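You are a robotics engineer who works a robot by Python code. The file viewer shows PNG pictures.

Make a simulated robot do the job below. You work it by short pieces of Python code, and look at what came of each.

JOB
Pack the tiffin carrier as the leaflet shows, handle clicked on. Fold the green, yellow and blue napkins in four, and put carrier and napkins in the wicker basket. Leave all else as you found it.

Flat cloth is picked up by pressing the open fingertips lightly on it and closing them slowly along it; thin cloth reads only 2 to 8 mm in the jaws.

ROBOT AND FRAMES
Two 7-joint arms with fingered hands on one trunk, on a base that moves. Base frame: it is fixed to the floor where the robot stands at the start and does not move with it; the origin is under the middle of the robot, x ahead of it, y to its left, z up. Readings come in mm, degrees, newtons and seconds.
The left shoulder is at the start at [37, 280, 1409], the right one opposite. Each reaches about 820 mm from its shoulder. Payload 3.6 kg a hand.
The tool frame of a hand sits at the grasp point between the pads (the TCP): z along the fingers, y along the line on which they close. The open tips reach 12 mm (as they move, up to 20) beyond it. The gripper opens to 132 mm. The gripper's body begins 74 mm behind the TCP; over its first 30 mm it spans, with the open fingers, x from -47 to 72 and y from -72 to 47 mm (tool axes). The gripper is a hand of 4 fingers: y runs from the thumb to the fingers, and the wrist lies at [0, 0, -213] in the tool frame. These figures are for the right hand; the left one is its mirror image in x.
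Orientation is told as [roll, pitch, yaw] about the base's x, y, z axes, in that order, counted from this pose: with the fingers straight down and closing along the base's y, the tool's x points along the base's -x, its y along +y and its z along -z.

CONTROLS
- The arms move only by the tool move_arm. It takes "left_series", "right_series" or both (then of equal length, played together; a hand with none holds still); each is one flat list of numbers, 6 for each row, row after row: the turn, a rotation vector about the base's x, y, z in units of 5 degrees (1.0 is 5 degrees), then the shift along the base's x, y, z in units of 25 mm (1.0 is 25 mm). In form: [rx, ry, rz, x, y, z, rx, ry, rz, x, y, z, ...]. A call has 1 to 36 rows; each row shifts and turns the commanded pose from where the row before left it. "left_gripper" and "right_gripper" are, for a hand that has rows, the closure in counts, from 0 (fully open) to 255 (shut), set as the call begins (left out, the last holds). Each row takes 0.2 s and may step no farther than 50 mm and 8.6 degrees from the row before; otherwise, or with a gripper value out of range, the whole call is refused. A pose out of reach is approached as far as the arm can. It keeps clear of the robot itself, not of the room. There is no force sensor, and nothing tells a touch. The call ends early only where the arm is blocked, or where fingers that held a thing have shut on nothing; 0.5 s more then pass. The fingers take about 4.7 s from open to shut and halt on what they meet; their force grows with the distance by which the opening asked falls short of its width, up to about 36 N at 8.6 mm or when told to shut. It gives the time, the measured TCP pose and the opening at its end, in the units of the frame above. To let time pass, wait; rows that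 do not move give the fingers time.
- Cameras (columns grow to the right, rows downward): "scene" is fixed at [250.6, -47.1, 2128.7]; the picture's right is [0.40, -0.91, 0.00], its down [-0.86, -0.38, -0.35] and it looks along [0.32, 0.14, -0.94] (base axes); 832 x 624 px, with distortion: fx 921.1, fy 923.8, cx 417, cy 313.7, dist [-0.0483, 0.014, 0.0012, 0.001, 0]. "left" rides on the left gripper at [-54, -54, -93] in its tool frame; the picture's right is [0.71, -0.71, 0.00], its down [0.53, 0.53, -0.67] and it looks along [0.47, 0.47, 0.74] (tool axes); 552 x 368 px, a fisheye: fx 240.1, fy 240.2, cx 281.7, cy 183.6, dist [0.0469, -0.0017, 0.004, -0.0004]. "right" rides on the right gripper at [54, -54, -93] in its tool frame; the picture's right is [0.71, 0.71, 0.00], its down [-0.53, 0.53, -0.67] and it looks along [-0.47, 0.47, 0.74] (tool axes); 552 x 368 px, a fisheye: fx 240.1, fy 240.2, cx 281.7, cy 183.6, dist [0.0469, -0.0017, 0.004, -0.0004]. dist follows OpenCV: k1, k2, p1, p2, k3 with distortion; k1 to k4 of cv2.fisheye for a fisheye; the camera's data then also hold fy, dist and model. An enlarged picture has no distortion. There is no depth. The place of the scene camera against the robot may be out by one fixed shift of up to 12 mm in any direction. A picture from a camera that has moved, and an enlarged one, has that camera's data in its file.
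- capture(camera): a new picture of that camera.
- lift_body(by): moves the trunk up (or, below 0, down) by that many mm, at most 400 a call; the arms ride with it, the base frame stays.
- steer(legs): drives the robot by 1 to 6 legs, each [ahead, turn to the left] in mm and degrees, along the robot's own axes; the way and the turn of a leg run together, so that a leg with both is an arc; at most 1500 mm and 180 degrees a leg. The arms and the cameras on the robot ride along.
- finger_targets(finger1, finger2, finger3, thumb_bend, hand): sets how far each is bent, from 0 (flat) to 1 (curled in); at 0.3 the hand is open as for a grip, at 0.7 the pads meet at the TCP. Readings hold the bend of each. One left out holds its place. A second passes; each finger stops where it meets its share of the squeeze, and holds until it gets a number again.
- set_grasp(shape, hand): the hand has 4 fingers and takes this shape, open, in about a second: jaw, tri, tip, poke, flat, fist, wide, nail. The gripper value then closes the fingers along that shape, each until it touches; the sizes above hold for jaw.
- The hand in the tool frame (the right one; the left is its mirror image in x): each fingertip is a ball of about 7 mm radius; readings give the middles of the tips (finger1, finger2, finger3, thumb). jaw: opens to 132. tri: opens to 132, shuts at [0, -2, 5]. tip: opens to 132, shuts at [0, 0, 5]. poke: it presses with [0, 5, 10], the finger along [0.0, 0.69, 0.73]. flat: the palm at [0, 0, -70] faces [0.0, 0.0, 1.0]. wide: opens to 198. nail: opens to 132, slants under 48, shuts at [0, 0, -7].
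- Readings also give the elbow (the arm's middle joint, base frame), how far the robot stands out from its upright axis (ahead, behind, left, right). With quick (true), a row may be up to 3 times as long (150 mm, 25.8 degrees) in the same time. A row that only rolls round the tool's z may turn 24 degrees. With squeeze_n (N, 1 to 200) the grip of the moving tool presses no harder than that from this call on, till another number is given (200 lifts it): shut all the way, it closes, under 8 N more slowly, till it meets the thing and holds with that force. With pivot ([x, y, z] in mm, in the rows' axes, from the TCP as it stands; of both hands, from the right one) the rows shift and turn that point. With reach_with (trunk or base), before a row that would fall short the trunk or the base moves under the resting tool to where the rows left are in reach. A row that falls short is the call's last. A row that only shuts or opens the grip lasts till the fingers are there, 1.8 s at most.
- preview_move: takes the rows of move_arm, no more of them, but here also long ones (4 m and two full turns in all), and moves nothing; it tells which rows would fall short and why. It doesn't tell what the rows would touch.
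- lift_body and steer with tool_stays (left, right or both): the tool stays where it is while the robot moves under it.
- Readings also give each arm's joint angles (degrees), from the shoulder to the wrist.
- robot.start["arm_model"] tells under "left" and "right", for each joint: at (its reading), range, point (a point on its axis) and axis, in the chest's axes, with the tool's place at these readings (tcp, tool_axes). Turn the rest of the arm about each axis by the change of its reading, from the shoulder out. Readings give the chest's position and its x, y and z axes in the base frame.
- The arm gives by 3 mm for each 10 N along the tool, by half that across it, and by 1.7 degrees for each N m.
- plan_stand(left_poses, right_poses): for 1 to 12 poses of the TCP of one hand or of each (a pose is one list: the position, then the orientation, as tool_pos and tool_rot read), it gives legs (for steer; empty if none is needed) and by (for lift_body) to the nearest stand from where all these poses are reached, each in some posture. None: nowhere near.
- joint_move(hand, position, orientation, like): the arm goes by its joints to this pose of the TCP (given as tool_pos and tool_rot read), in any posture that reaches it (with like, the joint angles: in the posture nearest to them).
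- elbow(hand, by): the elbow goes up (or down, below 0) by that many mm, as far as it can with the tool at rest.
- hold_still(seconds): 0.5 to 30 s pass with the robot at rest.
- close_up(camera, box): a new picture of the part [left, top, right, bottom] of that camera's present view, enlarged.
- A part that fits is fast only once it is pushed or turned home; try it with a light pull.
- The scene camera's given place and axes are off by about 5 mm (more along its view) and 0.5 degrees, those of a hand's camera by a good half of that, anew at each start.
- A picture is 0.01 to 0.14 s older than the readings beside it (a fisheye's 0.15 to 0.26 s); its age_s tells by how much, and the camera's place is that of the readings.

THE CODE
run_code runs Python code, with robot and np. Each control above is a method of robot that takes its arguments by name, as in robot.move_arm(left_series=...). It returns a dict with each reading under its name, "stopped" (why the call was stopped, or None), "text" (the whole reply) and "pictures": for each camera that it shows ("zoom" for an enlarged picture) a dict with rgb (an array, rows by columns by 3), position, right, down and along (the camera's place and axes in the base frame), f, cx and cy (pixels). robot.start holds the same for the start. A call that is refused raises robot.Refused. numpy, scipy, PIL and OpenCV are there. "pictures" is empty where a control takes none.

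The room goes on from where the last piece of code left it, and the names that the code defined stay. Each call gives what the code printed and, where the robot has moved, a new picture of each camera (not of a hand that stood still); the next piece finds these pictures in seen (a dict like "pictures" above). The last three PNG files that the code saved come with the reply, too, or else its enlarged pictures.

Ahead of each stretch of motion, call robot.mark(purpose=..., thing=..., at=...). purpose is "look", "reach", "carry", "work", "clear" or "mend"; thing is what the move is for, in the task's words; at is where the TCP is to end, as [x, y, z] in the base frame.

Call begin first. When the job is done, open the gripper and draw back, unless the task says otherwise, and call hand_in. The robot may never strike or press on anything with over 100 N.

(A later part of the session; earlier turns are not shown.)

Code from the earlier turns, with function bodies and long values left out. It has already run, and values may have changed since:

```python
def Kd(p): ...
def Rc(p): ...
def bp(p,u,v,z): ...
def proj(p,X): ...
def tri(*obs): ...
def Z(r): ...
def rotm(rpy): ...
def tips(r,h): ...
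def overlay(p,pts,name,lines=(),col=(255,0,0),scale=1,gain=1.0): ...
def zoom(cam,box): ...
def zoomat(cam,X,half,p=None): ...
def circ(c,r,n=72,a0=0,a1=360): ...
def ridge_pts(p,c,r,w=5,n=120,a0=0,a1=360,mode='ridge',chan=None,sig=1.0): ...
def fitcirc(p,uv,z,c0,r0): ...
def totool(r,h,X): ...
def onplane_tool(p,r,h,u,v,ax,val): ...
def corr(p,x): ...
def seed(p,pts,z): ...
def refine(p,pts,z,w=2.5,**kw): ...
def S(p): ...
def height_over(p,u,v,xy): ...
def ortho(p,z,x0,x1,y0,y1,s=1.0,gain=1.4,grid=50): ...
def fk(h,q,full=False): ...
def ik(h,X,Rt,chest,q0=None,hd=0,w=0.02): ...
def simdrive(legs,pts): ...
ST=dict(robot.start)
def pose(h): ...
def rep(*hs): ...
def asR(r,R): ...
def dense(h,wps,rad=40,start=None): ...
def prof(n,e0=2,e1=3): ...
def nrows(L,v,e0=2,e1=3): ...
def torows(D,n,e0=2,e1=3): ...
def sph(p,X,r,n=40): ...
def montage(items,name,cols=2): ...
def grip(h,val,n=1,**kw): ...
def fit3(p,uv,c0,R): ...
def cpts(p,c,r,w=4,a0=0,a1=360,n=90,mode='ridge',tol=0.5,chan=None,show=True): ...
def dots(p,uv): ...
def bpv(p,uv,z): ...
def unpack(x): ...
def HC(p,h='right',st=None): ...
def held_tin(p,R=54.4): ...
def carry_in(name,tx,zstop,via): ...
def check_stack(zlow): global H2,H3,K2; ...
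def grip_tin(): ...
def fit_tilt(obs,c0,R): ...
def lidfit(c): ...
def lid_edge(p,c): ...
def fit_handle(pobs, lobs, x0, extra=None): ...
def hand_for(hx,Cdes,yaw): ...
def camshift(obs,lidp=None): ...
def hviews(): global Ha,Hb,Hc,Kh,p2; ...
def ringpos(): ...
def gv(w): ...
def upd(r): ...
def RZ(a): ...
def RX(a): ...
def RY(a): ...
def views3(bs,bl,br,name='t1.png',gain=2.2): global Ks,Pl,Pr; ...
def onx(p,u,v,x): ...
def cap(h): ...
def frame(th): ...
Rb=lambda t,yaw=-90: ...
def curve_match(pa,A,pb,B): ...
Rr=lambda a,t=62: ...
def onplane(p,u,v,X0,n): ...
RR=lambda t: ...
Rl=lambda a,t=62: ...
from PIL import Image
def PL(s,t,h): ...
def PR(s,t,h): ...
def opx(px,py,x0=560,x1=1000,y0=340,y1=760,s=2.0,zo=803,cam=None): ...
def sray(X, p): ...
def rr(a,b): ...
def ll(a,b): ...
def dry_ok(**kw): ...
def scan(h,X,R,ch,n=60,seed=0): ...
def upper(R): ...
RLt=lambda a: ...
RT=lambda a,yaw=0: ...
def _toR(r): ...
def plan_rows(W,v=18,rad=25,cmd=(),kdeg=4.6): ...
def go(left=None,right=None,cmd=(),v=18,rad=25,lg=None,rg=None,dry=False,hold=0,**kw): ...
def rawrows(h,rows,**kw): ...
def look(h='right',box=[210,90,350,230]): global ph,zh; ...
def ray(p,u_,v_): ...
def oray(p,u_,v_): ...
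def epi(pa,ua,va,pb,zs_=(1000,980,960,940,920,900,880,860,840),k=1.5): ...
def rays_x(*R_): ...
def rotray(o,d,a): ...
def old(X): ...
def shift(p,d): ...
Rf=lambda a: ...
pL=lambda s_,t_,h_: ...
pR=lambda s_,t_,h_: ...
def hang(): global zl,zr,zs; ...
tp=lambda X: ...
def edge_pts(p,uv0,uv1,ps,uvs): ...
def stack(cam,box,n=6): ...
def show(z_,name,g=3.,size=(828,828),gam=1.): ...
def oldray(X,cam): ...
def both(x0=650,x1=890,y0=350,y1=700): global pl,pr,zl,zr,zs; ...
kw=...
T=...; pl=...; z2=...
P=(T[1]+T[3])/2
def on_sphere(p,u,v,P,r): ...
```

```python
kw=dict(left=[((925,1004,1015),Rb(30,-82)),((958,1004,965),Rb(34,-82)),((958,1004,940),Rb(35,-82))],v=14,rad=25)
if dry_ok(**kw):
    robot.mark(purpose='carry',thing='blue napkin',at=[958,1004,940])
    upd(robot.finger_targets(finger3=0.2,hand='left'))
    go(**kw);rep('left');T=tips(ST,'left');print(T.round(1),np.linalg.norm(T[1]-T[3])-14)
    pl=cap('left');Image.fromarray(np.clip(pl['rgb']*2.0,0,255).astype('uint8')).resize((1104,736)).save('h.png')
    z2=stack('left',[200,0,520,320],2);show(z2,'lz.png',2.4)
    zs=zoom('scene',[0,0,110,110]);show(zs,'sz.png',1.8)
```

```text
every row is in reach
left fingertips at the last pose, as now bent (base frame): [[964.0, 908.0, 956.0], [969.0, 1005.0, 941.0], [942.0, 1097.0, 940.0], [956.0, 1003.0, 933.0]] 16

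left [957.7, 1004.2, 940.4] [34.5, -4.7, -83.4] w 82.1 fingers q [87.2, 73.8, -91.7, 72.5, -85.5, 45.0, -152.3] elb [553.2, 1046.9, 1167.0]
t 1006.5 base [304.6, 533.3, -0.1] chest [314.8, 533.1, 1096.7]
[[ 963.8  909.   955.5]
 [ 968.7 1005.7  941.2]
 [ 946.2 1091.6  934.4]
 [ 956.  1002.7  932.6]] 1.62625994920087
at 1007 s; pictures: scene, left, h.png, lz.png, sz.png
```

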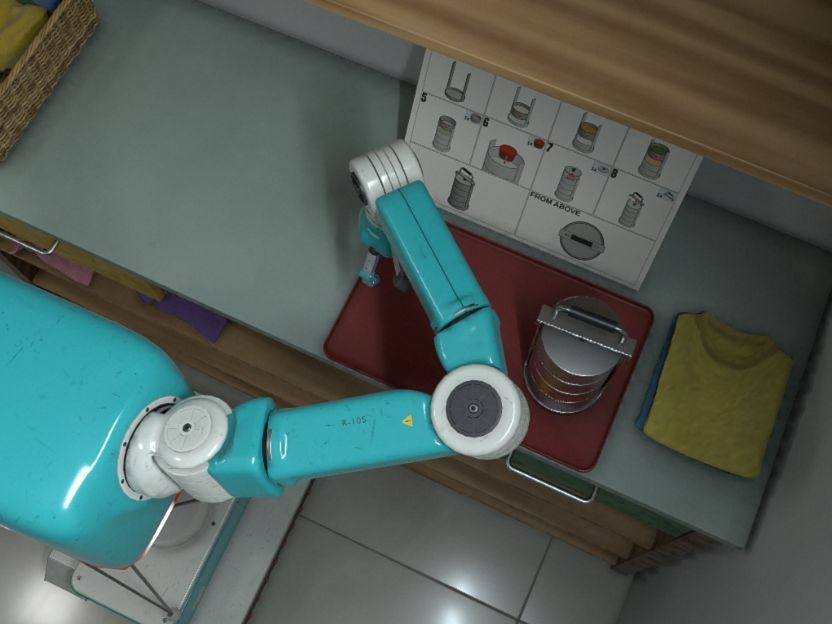

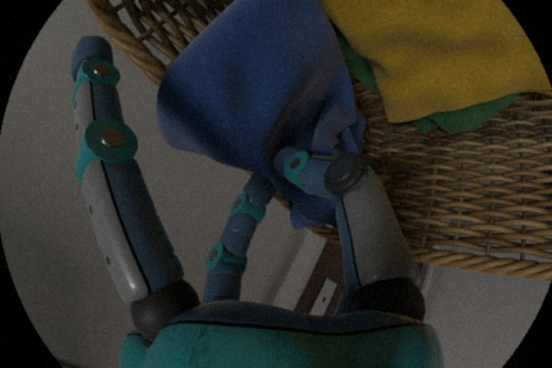

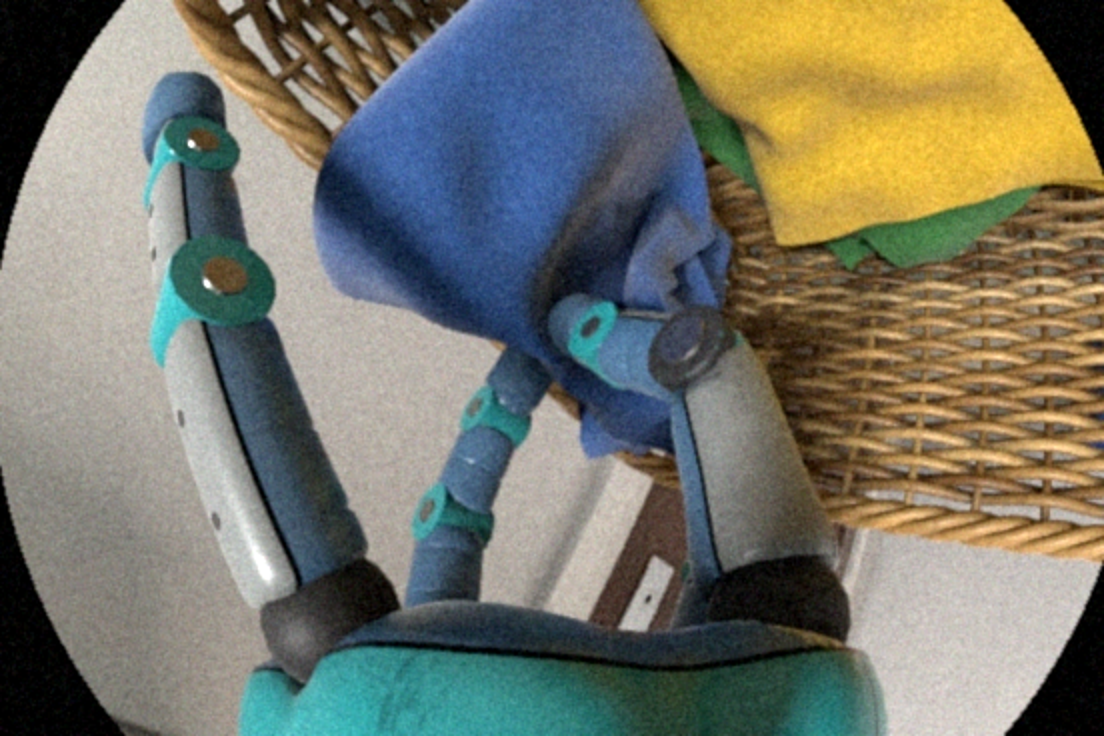

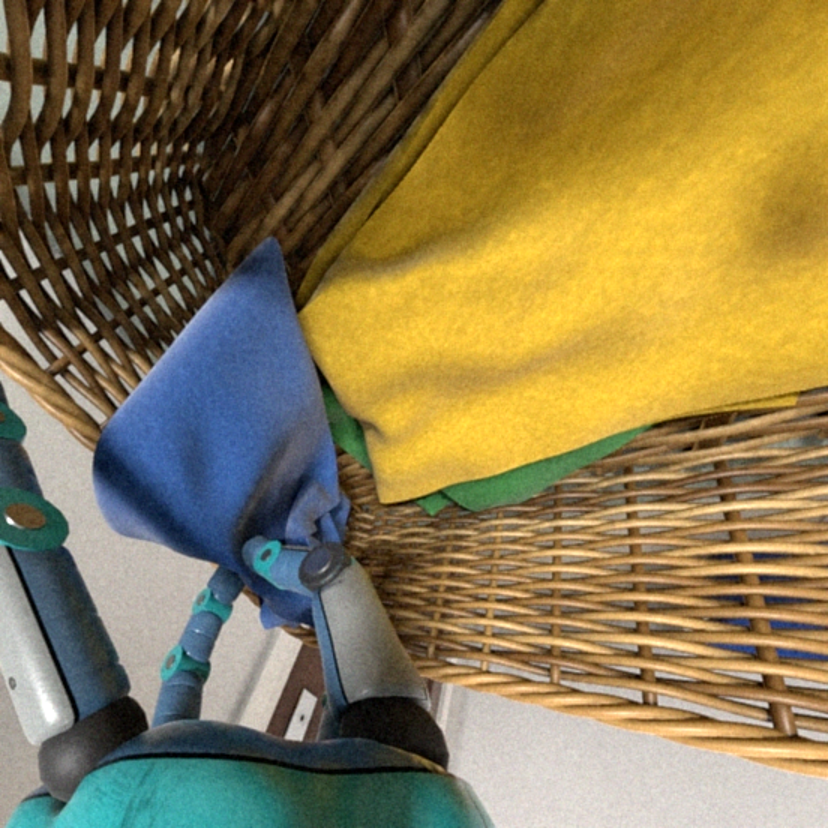

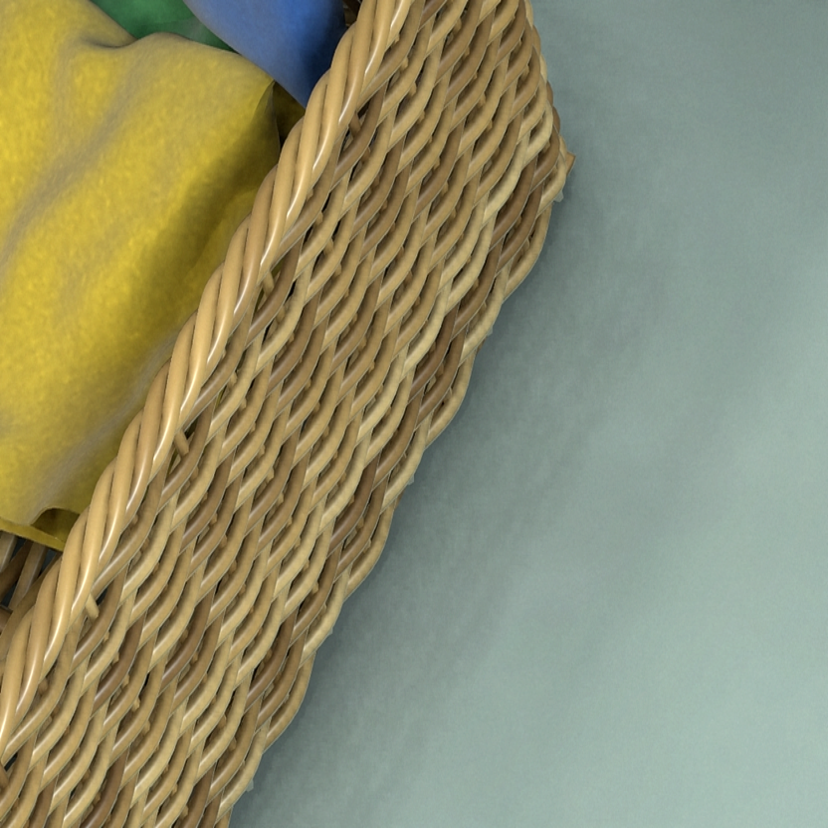

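```python
kw=dict(left=[((945,1004,920),Rb(35,-82)),((910,1004,899),Rb(36,-82)),((878,1004,881),Rb(39,-82)),((864,1004,870),Rb(42,-82))],v=10,rad=20)
if dry_ok(**kw):
    robot.mark(purpose='carry',thing='blue napkin',at=[864,1004,870])
    go(**kw);rep('left');T=tips(ST,'left');print(T.round(1),np.linalg.norm(T[1]-T[3])-14)
    pl=cap('left');Image.fromarray(np.clip(pl['rgb']*2.2,0,255).astype('uint8')).resize((1104,736)).save('h.png')
    z2=stack('left',[140,0,460,320],2);show(z2,'lz.png',2.6)
    zs=zoom('scene',[0,0,110,110]);show(zs,'sz.png',1.8)
```

```text
every row is in reach
left fingertips at the last pose, as now bent (base frame): [[868.0, 909.0, 886.0], [875.0, 1005.0, 872.0], [854.0, 1091.0, 864.0], [863.0, 1003.0, 863.0]] 14

left [863.8, 1004.1, 870.0] [41.8, -5.3, -84.1] w 82.1 fingers q [75.8, 88.9, -94.0, 102.4, -121.9, 29.5, -117.0] elb [477.2, 1094.8, 1158.2]
t 1009.8 base [304.6, 533.3, -0.1] chest [314.7, 533.2, 1096.7]
[[ 867.9  908.8  885.4]
 [ 874.6 1005.6  872.2]
 [ 852.9 1090.9  863.5]
 [ 863.1 1002.6  862. ]] 1.6262599492009056
at 1010 s; pictures: scene, left, h.png, lz.png, sz.png
```

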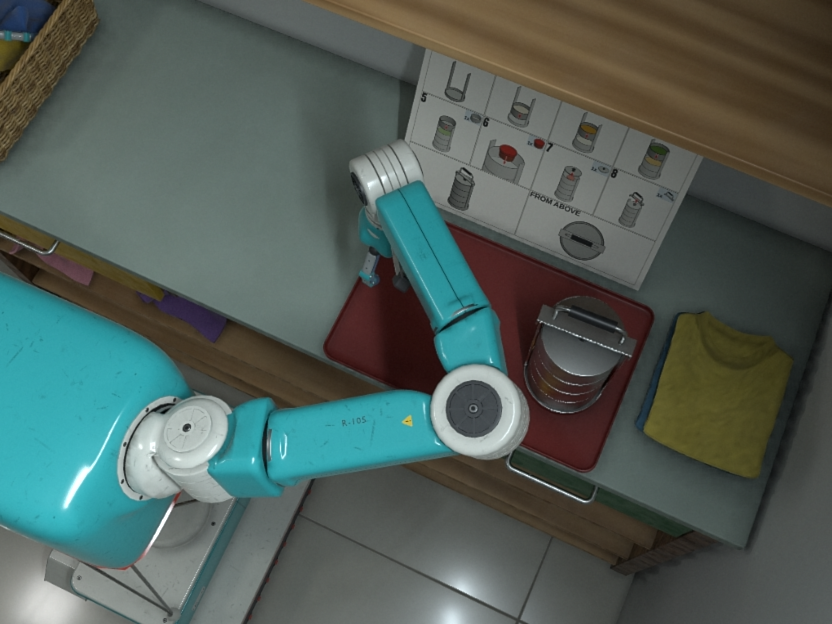

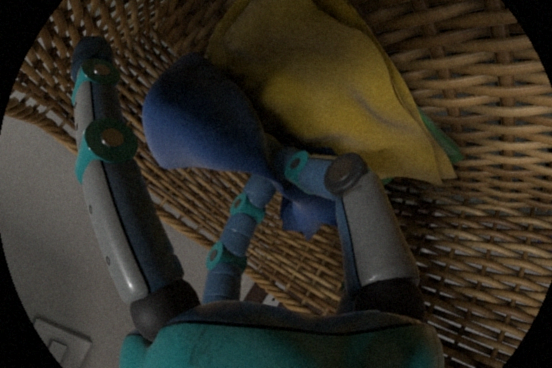

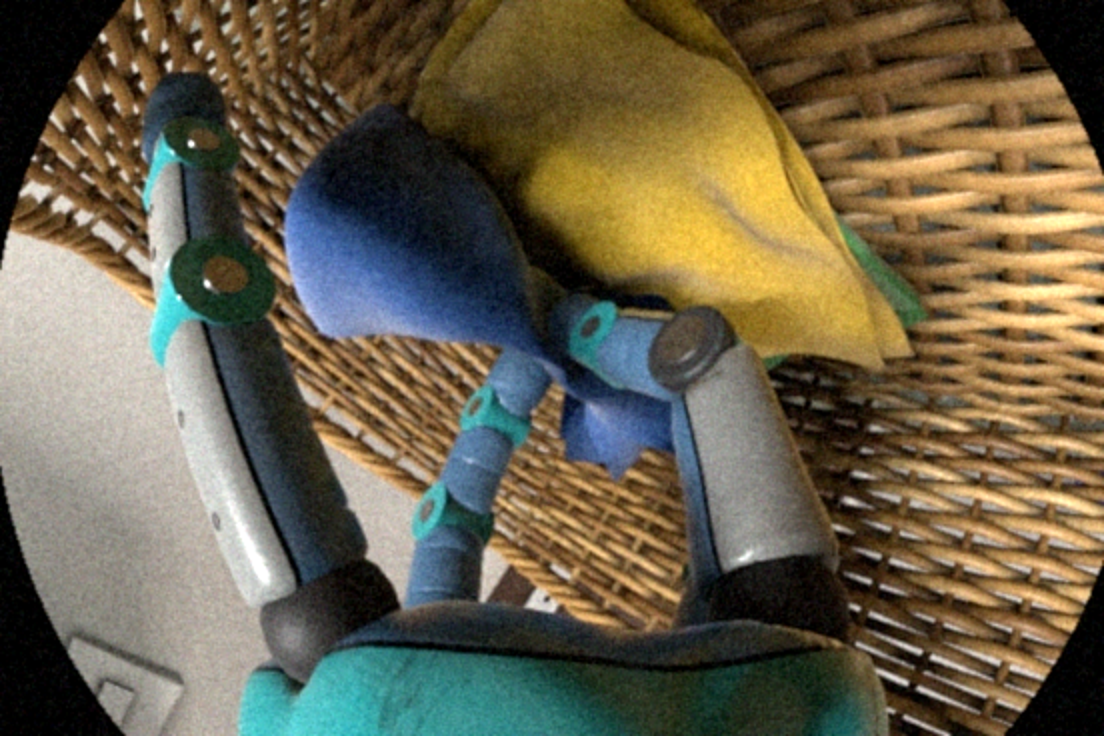

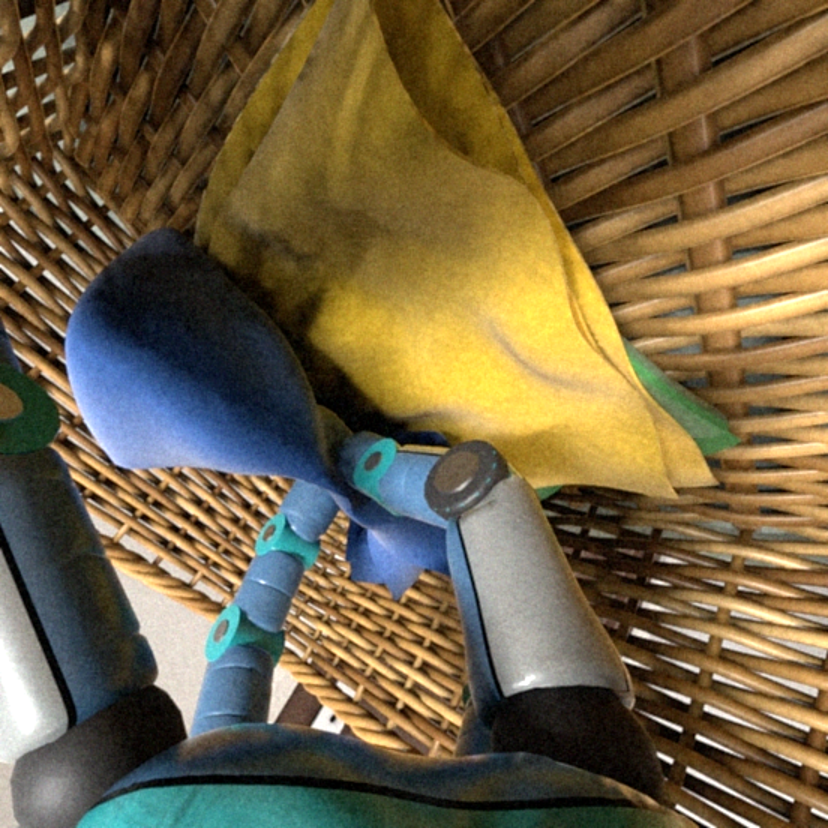

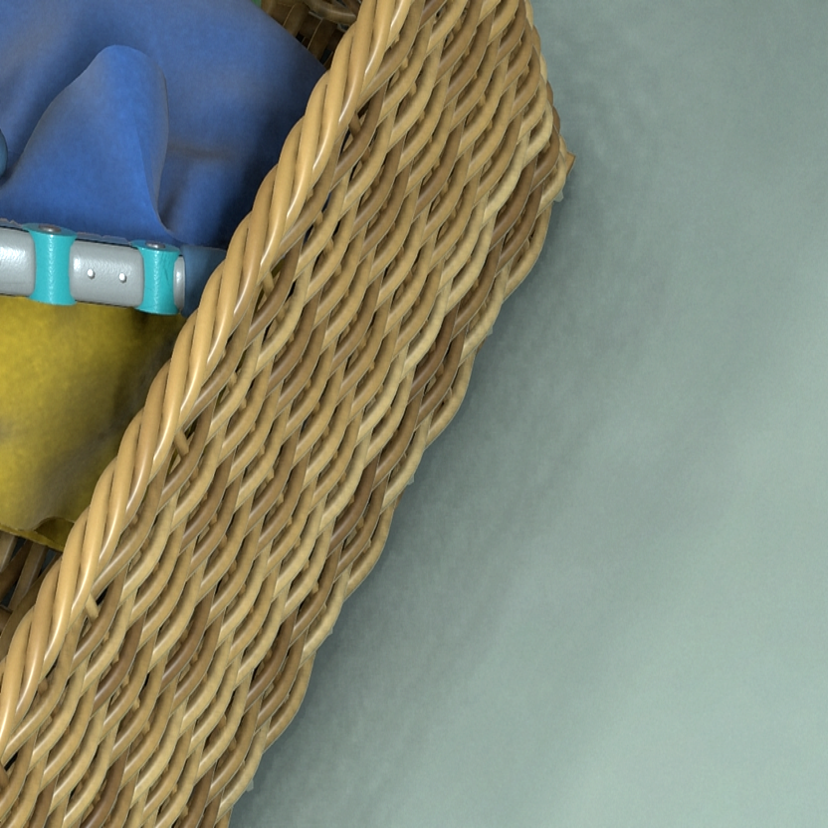

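```python
for uv in [(262,8),(328,68)]: print('blue back edge',bp(shift(zs,[5,3,0]),uv[0]/ (828/zs['rgb'].shape[1]),uv[1]/(828/zs['rgb'].shape[1]),838).round(0))
kw=dict(left=[((853,1004,858),Rb(52,-82))],v=8)
if dry_ok(**kw):
    robot.mark(purpose='carry',thing='blue napkin',at=[853,1004,858])
    go(**kw);rep('left')
    z1=stack('left',[140,0,460,320],2);show(z1,'lz1.png',2.6)
    robot.mark(purpose='clear',thing='blue napkin',at=[853,1004,858])
    upd(robot.finger_targets(finger2=0.645,thumb_bend=0.645,hand='left'))
    T=tips(ST,'left');print(T.round(1),np.linalg.norm(T[1]-T[3])-14)
    z2=stack('left',[140,0,460,320],2);show(z2,'lz.png',2.6)
    zs=zoom('scene',[0,0,110,110]);show(zs,'sz.png',1.8)
```

```text
blue back edge [959. 973. 838.]
blue back edge [948. 942. 838.]
every row is in reach
left fingertips at the last pose, as now bent (base frame): [[854.0, 909.0, 875.0], [863.0, 1005.0, 862.0], [843.0, 1091.0, 851.0], [854.0, 1003.0, 851.0]] 8

left [853.3, 1004.0, 858.0] [51.7, -6.4, -85.0] w 82.1 fingers q [60.5, 90.8, -83.5, 107.8, -155.3, 26.7, -90.0] elb [456.0, 1106.9, 1135.0]
t 1011.6 base [304.6, 533.3, -0.1] chest [314.6, 533.3, 1096.7]
[[ 854.8  908.9  874.5]
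 [ 867.3 1006.1  867.5]
 [ 843.5 1090.9  849.8]
 [ 847.  1001.3  842. ]] 19.00196963818985
at 1013 s; pictures: scene, left, lz1.png, lz.png, sz.png
```

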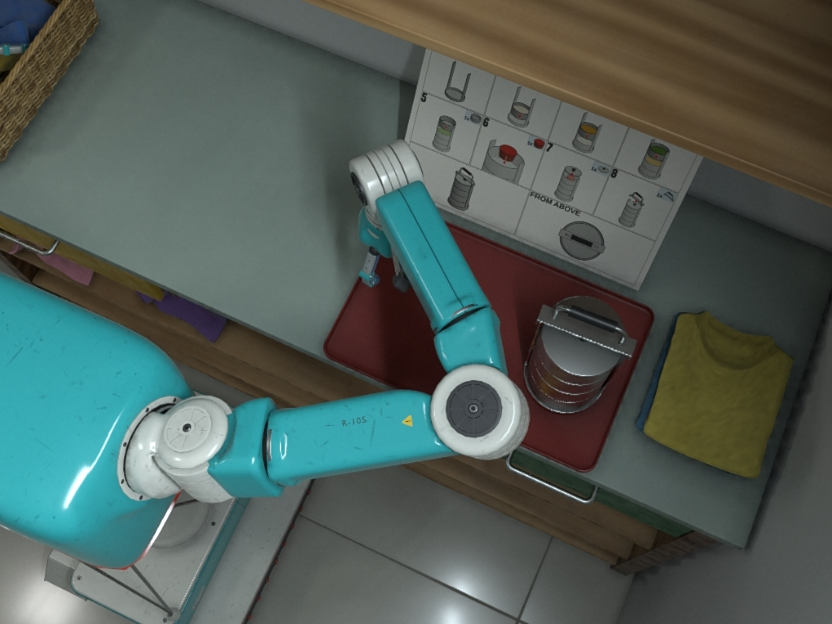

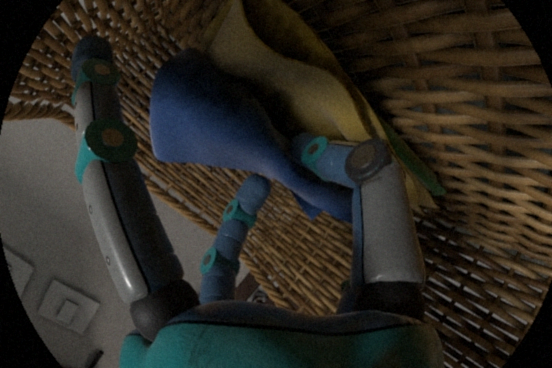

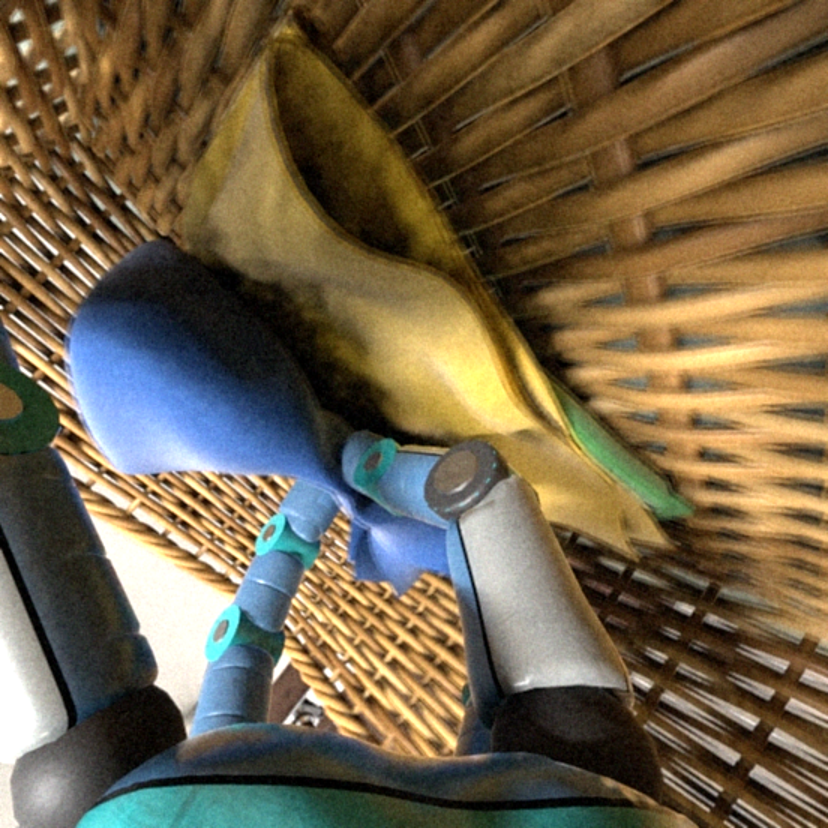

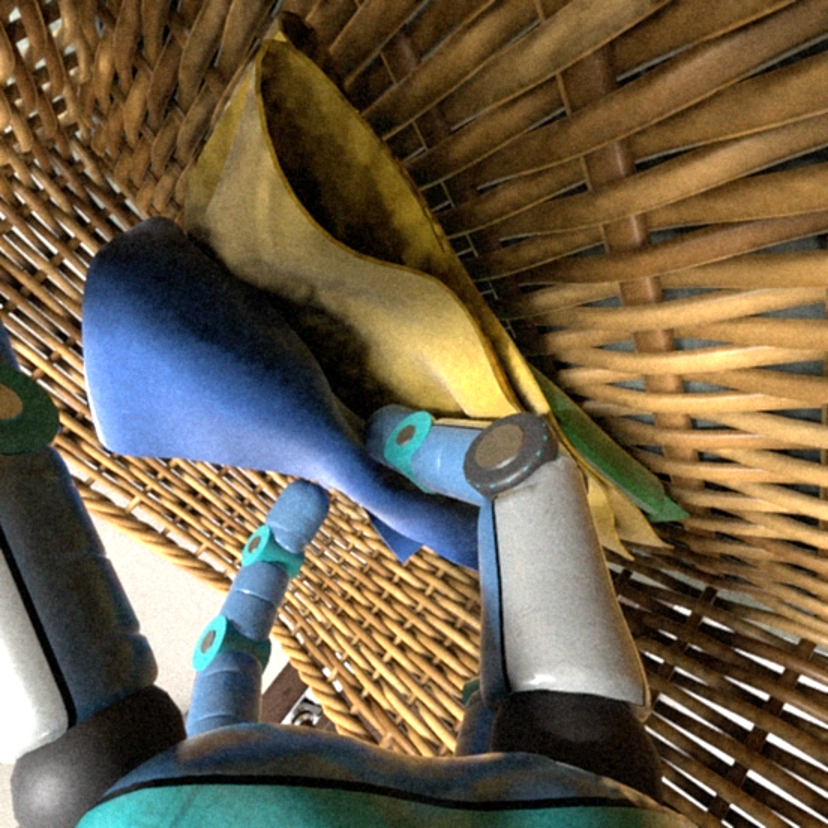

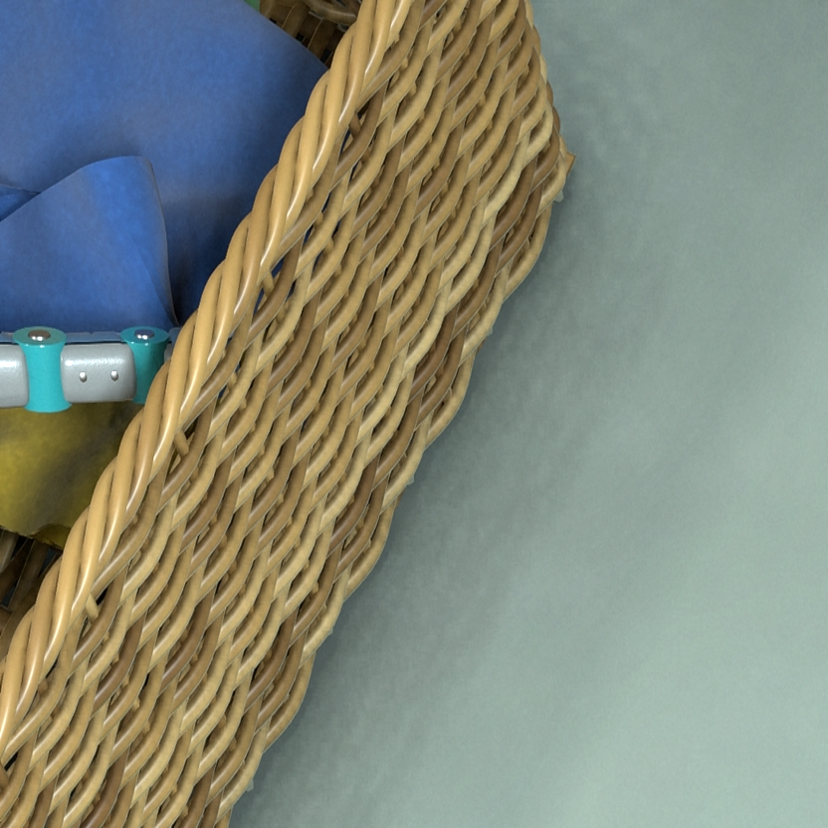

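```python
kw=dict(left=[((835,1002,857),Rb(44,-82)),((818,1000,855),Rb(35,-82))],v=7,rad=10)
if dry_ok(**kw):
    robot.mark(purpose='work',thing='blue napkin',at=[818,1000,855])
    go(**kw);rep('left')
    T=tips(ST,'left');print(T.round(1),np.linalg.norm(T[1]-T[3])-14)
    z2=stack('left',[140,0,460,320],2);show(z2,'lz.png',2.6)
    zs=zoom('scene',[0,0,110,110]);show(zs,'sz.png',1.8)
```

```text
every row is in reach
left fingertips at the last pose, as now bent (base frame): [[824.0, 905.0, 870.0], [834.0, 1002.0, 860.0], [806.0, 1087.0, 851.0], [807.0, 998.0, 842.0]] 14

left [817.7, 999.6, 855.2] [34.9, -4.7, -83.4] w 83.5 fingers q [77.2, 92.7, -96.8, 108.7, -116.4, 33.7, -120.4] elb [459.9, 1100.8, 1167.0]
t 1016.1 base [304.6, 533.3, -0.1] chest [314.6, 533.1, 1097.0]
[[ 823.8  904.4  870.3]
 [ 833.7 1001.6  859.9]
 [ 805.9 1086.4  849.8]
 [ 806.8  996.8  841.3]] 19.0019696381898
at 1016 s; pictures: scene, left, lz.png, sz.png
```

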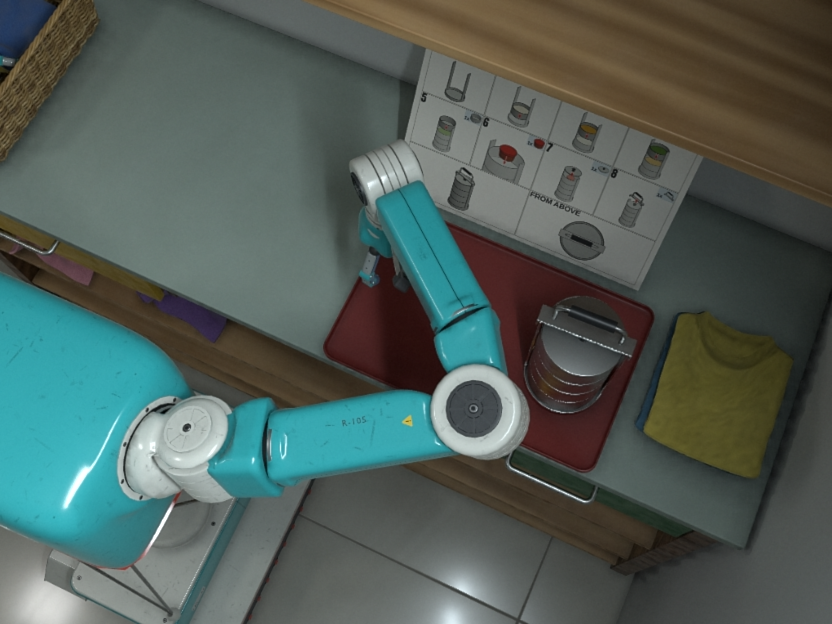

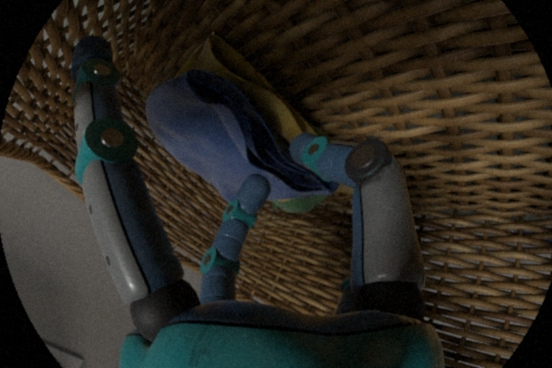

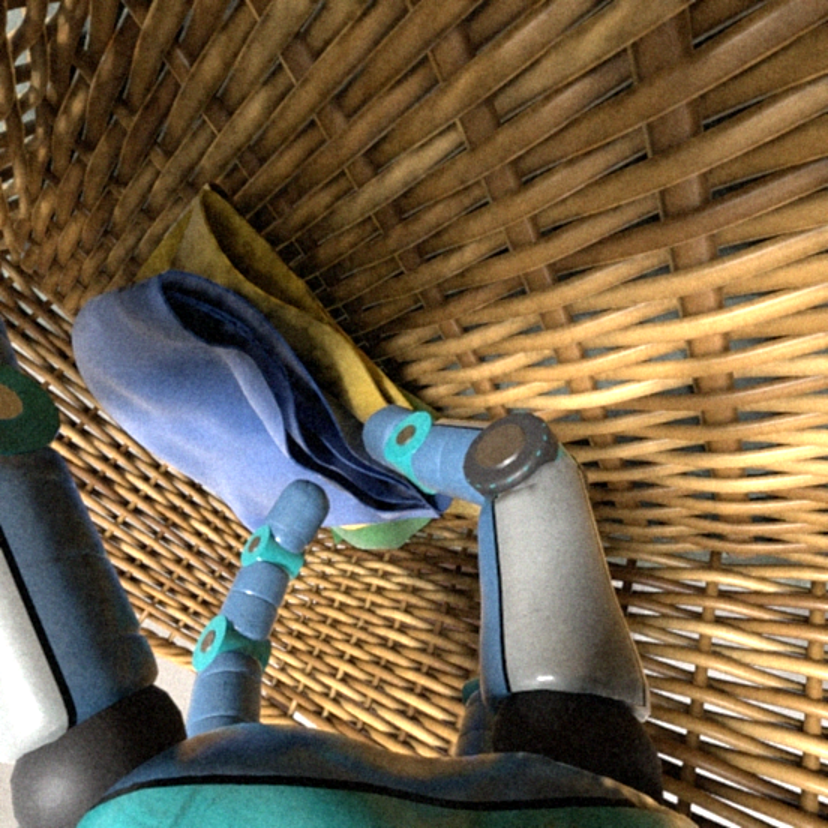

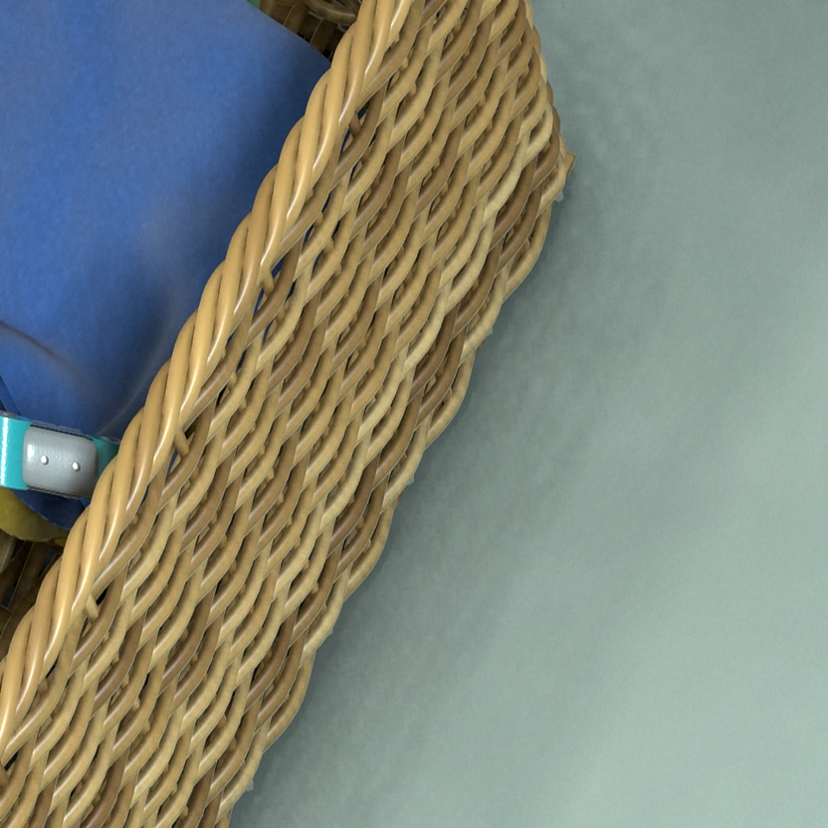

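```python
kw=dict(left=[((803,998,860),Rb(31,-82)),((798,997,900),Rb(26,-82)),((805,990,975),Rb(14,-78))],v=14,rad=14)
if dry_ok(**kw):
    robot.mark(purpose='clear',thing='blue napkin',at=[805,990,975])
    go(**kw);rep('left')
    pl=cap('left');Image.fromarray(np.clip(pl['rgb']*2.2,0,255).astype('uint8')).resize((1104,736)).save('h.png')
    z2=stack('left',[190,0,410,220],3);show(z2,'lz.png',2.4)
    ortho(pl,845,640,1020,860,1130,2.5,gain=2.4,grid=50).save('o.png')
```

```text
every row is in reach
left fingertips at the last pose, as now bent (base frame): [[822.0, 897.0, 988.0], [822.0, 994.0, 973.0], [787.0, 1077.0, 974.0], [790.0, 987.0, 966.0]] 12

left [805.3, 990.8, 975.0] [13.5, -2.8, -78.7] w 83.5 fingers q [95.7, 89.8, -91.9, 96.5, -79.2, 71.1, -143.1] elb [480.0, 1082.0, 1206.9]
t 1019.0 base [304.6, 533.3, -0.1] chest [314.7, 533.2, 1096.6]
at 1019 s; pictures: scene, left, h.png, lz.png, o.png
```

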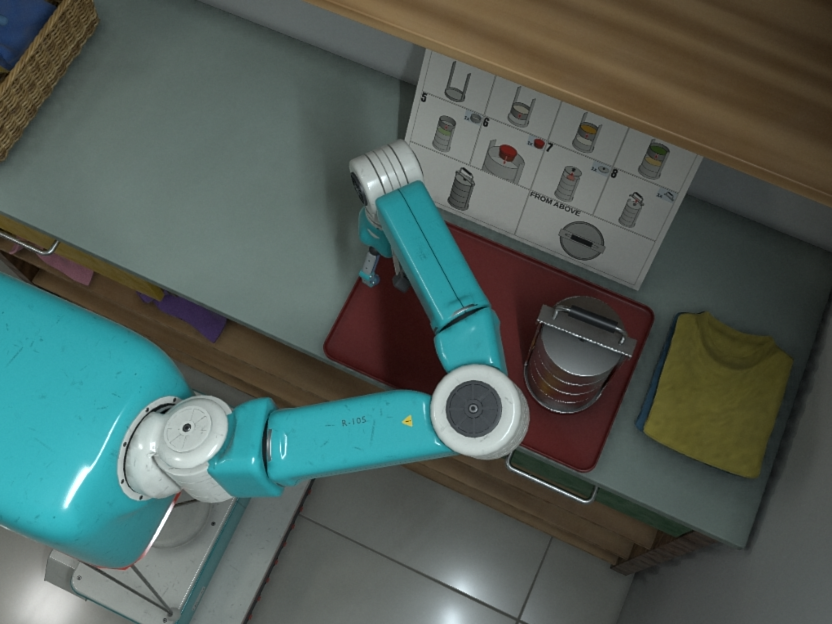

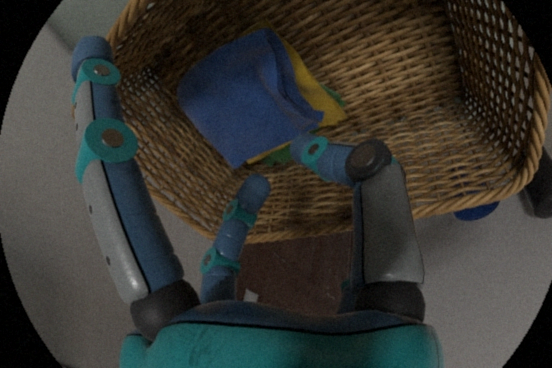

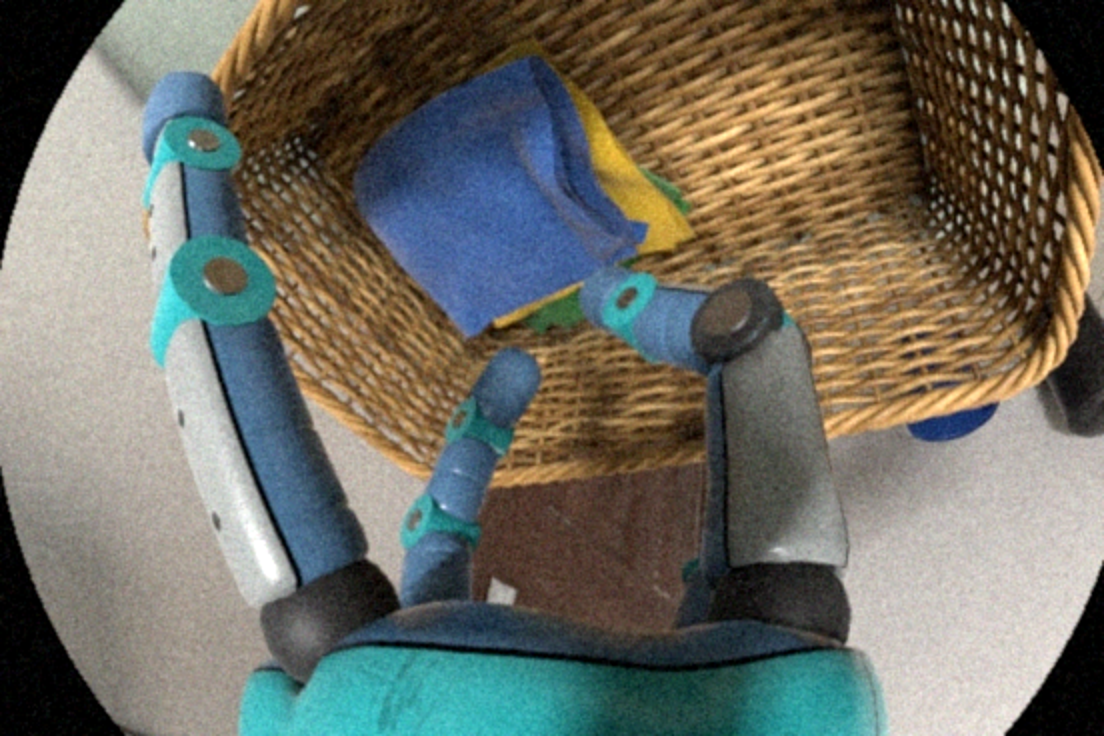

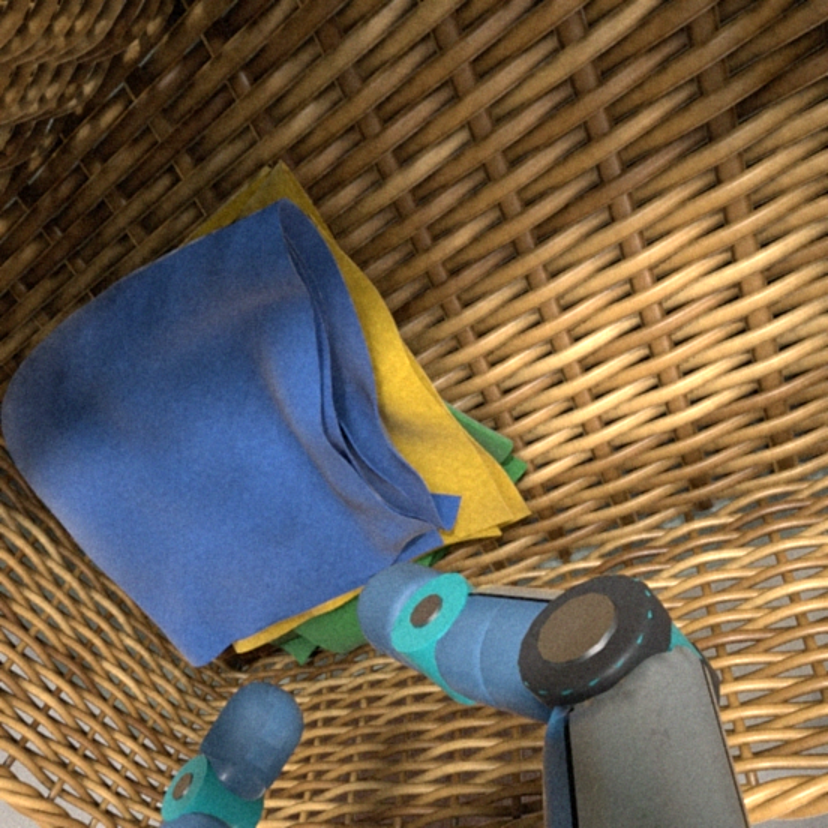

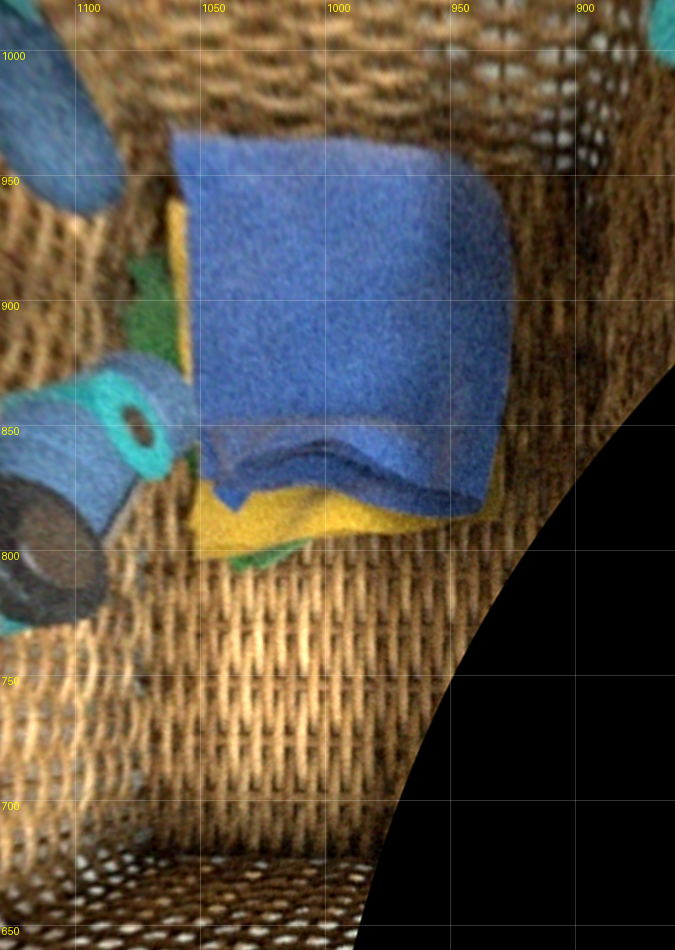

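```python
z2=stack('left',[245,25,345,145],5);show(z2,'lz.png',2.6)
ortho(pl,810,620,1020,860,1140,2.5,gain=2.4,grid=20).save('o.png')
ortho(pl,928,620,1020,860,1140,2.5,gain=2.4,grid=20).save('o2.png')
```

```text
at 1019 s; pictures: lz.png, o.png, o2.png
```

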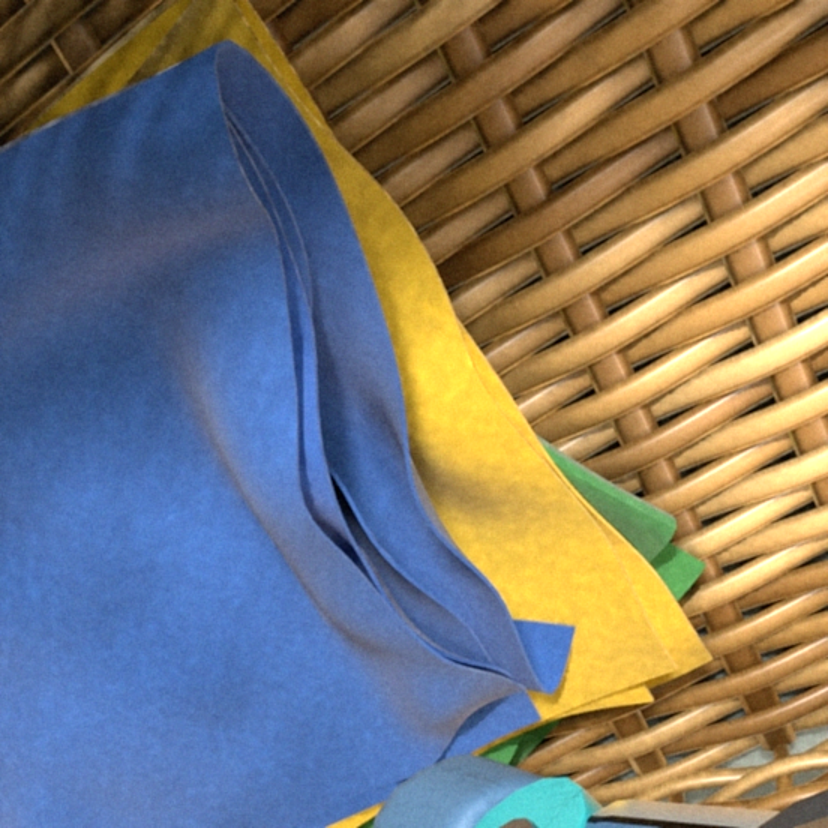

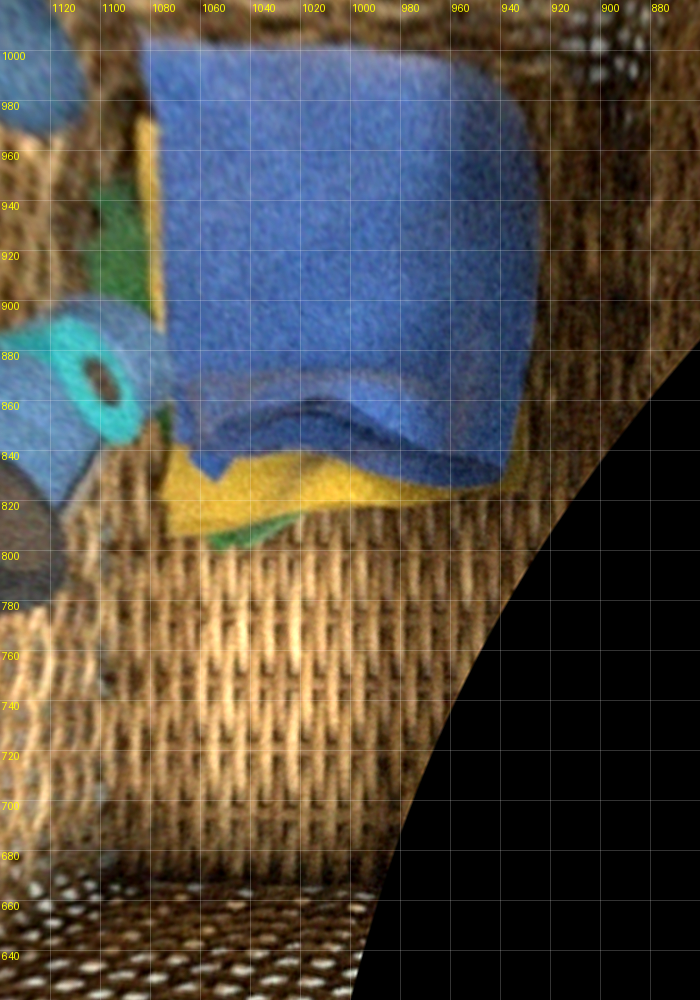

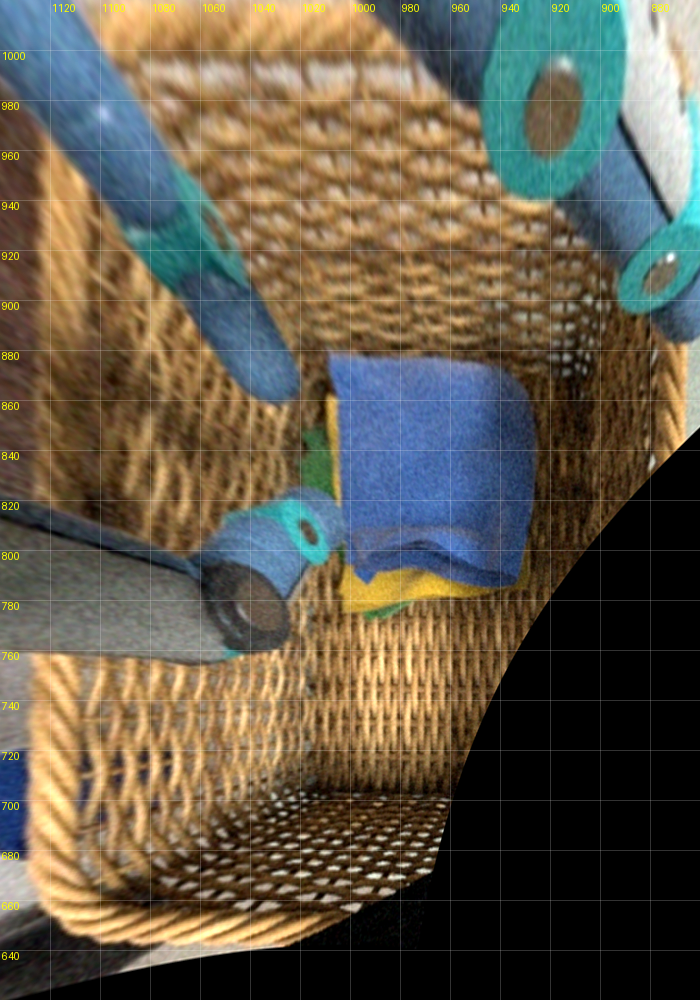

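```python
print([ (j['range']) for j in robot.start['arm_model']['left']['joints']] if 'joints' in robot.start['arm_model']['left'] else robot.start['arm_model']['left'].keys())
print(dry_ok(right=[((690,120,1100),RT(0,-30)),((700,-88,1110),RT(0,-47)),((700,-88,1032),RT(0,-47)),((700,-88,1085),RT(0,-47)),((690,200,1085),RT(0,-47)),((700,500,1085),RT(0,-47)),((700,500,1032),RT(0,-47))],v=26))
for yaw in (-45,45):
    print(yaw,dry_ok(left=[((720,900,1040),Rb(10,-60)),((700,700,1110),Rb(0,yaw)),((700,500,1110),Rb(0,yaw)),((700,500,1032),Rb(0,yaw)),((700,520,1100),Rb(0,yaw)),((712,750,1182),Rb(10,yaw)),((715,985,1182),Rb(10,yaw)),((740,985,1100),Rb(8,yaw)),((740,985,1040),Rb(0,yaw))],v=26))
zs=zoom('scene',[500,270,660,430]);show(zs,'sz.png',1.5)
```

```text
dict_keys(['at', 'range', 'point', 'axis', 'slides', 'tcp', 'tool_axes'])
every row is in reach
right fingertips at the last pose, as now bent (base frame): [[670.0, 532.0, 1027.0], [703.0, 504.0, 1028.0], [731.0, 467.0, 1027.0], [636.0, 441.0, 1034.0]] 45

True
every row is in reach
left fingertips at the last pose, as now bent (base frame): [[808.0, 917.0, 1049.0], [751.0, 996.0, 1034.0], [677.0, 1047.0, 1043.0], [728.0, 972.0, 1035.0]] 54

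-45 True
every row is in reach
left fingertips at the last pose, as now bent (base frame): [[808.0, 1053.0, 1048.0], [729.0, 996.0, 1033.0], [678.0, 923.0, 1043.0], [752.0, 973.0, 1034.0]] 64

45 True
at 1019 s; pictures: scene, sz.png
```

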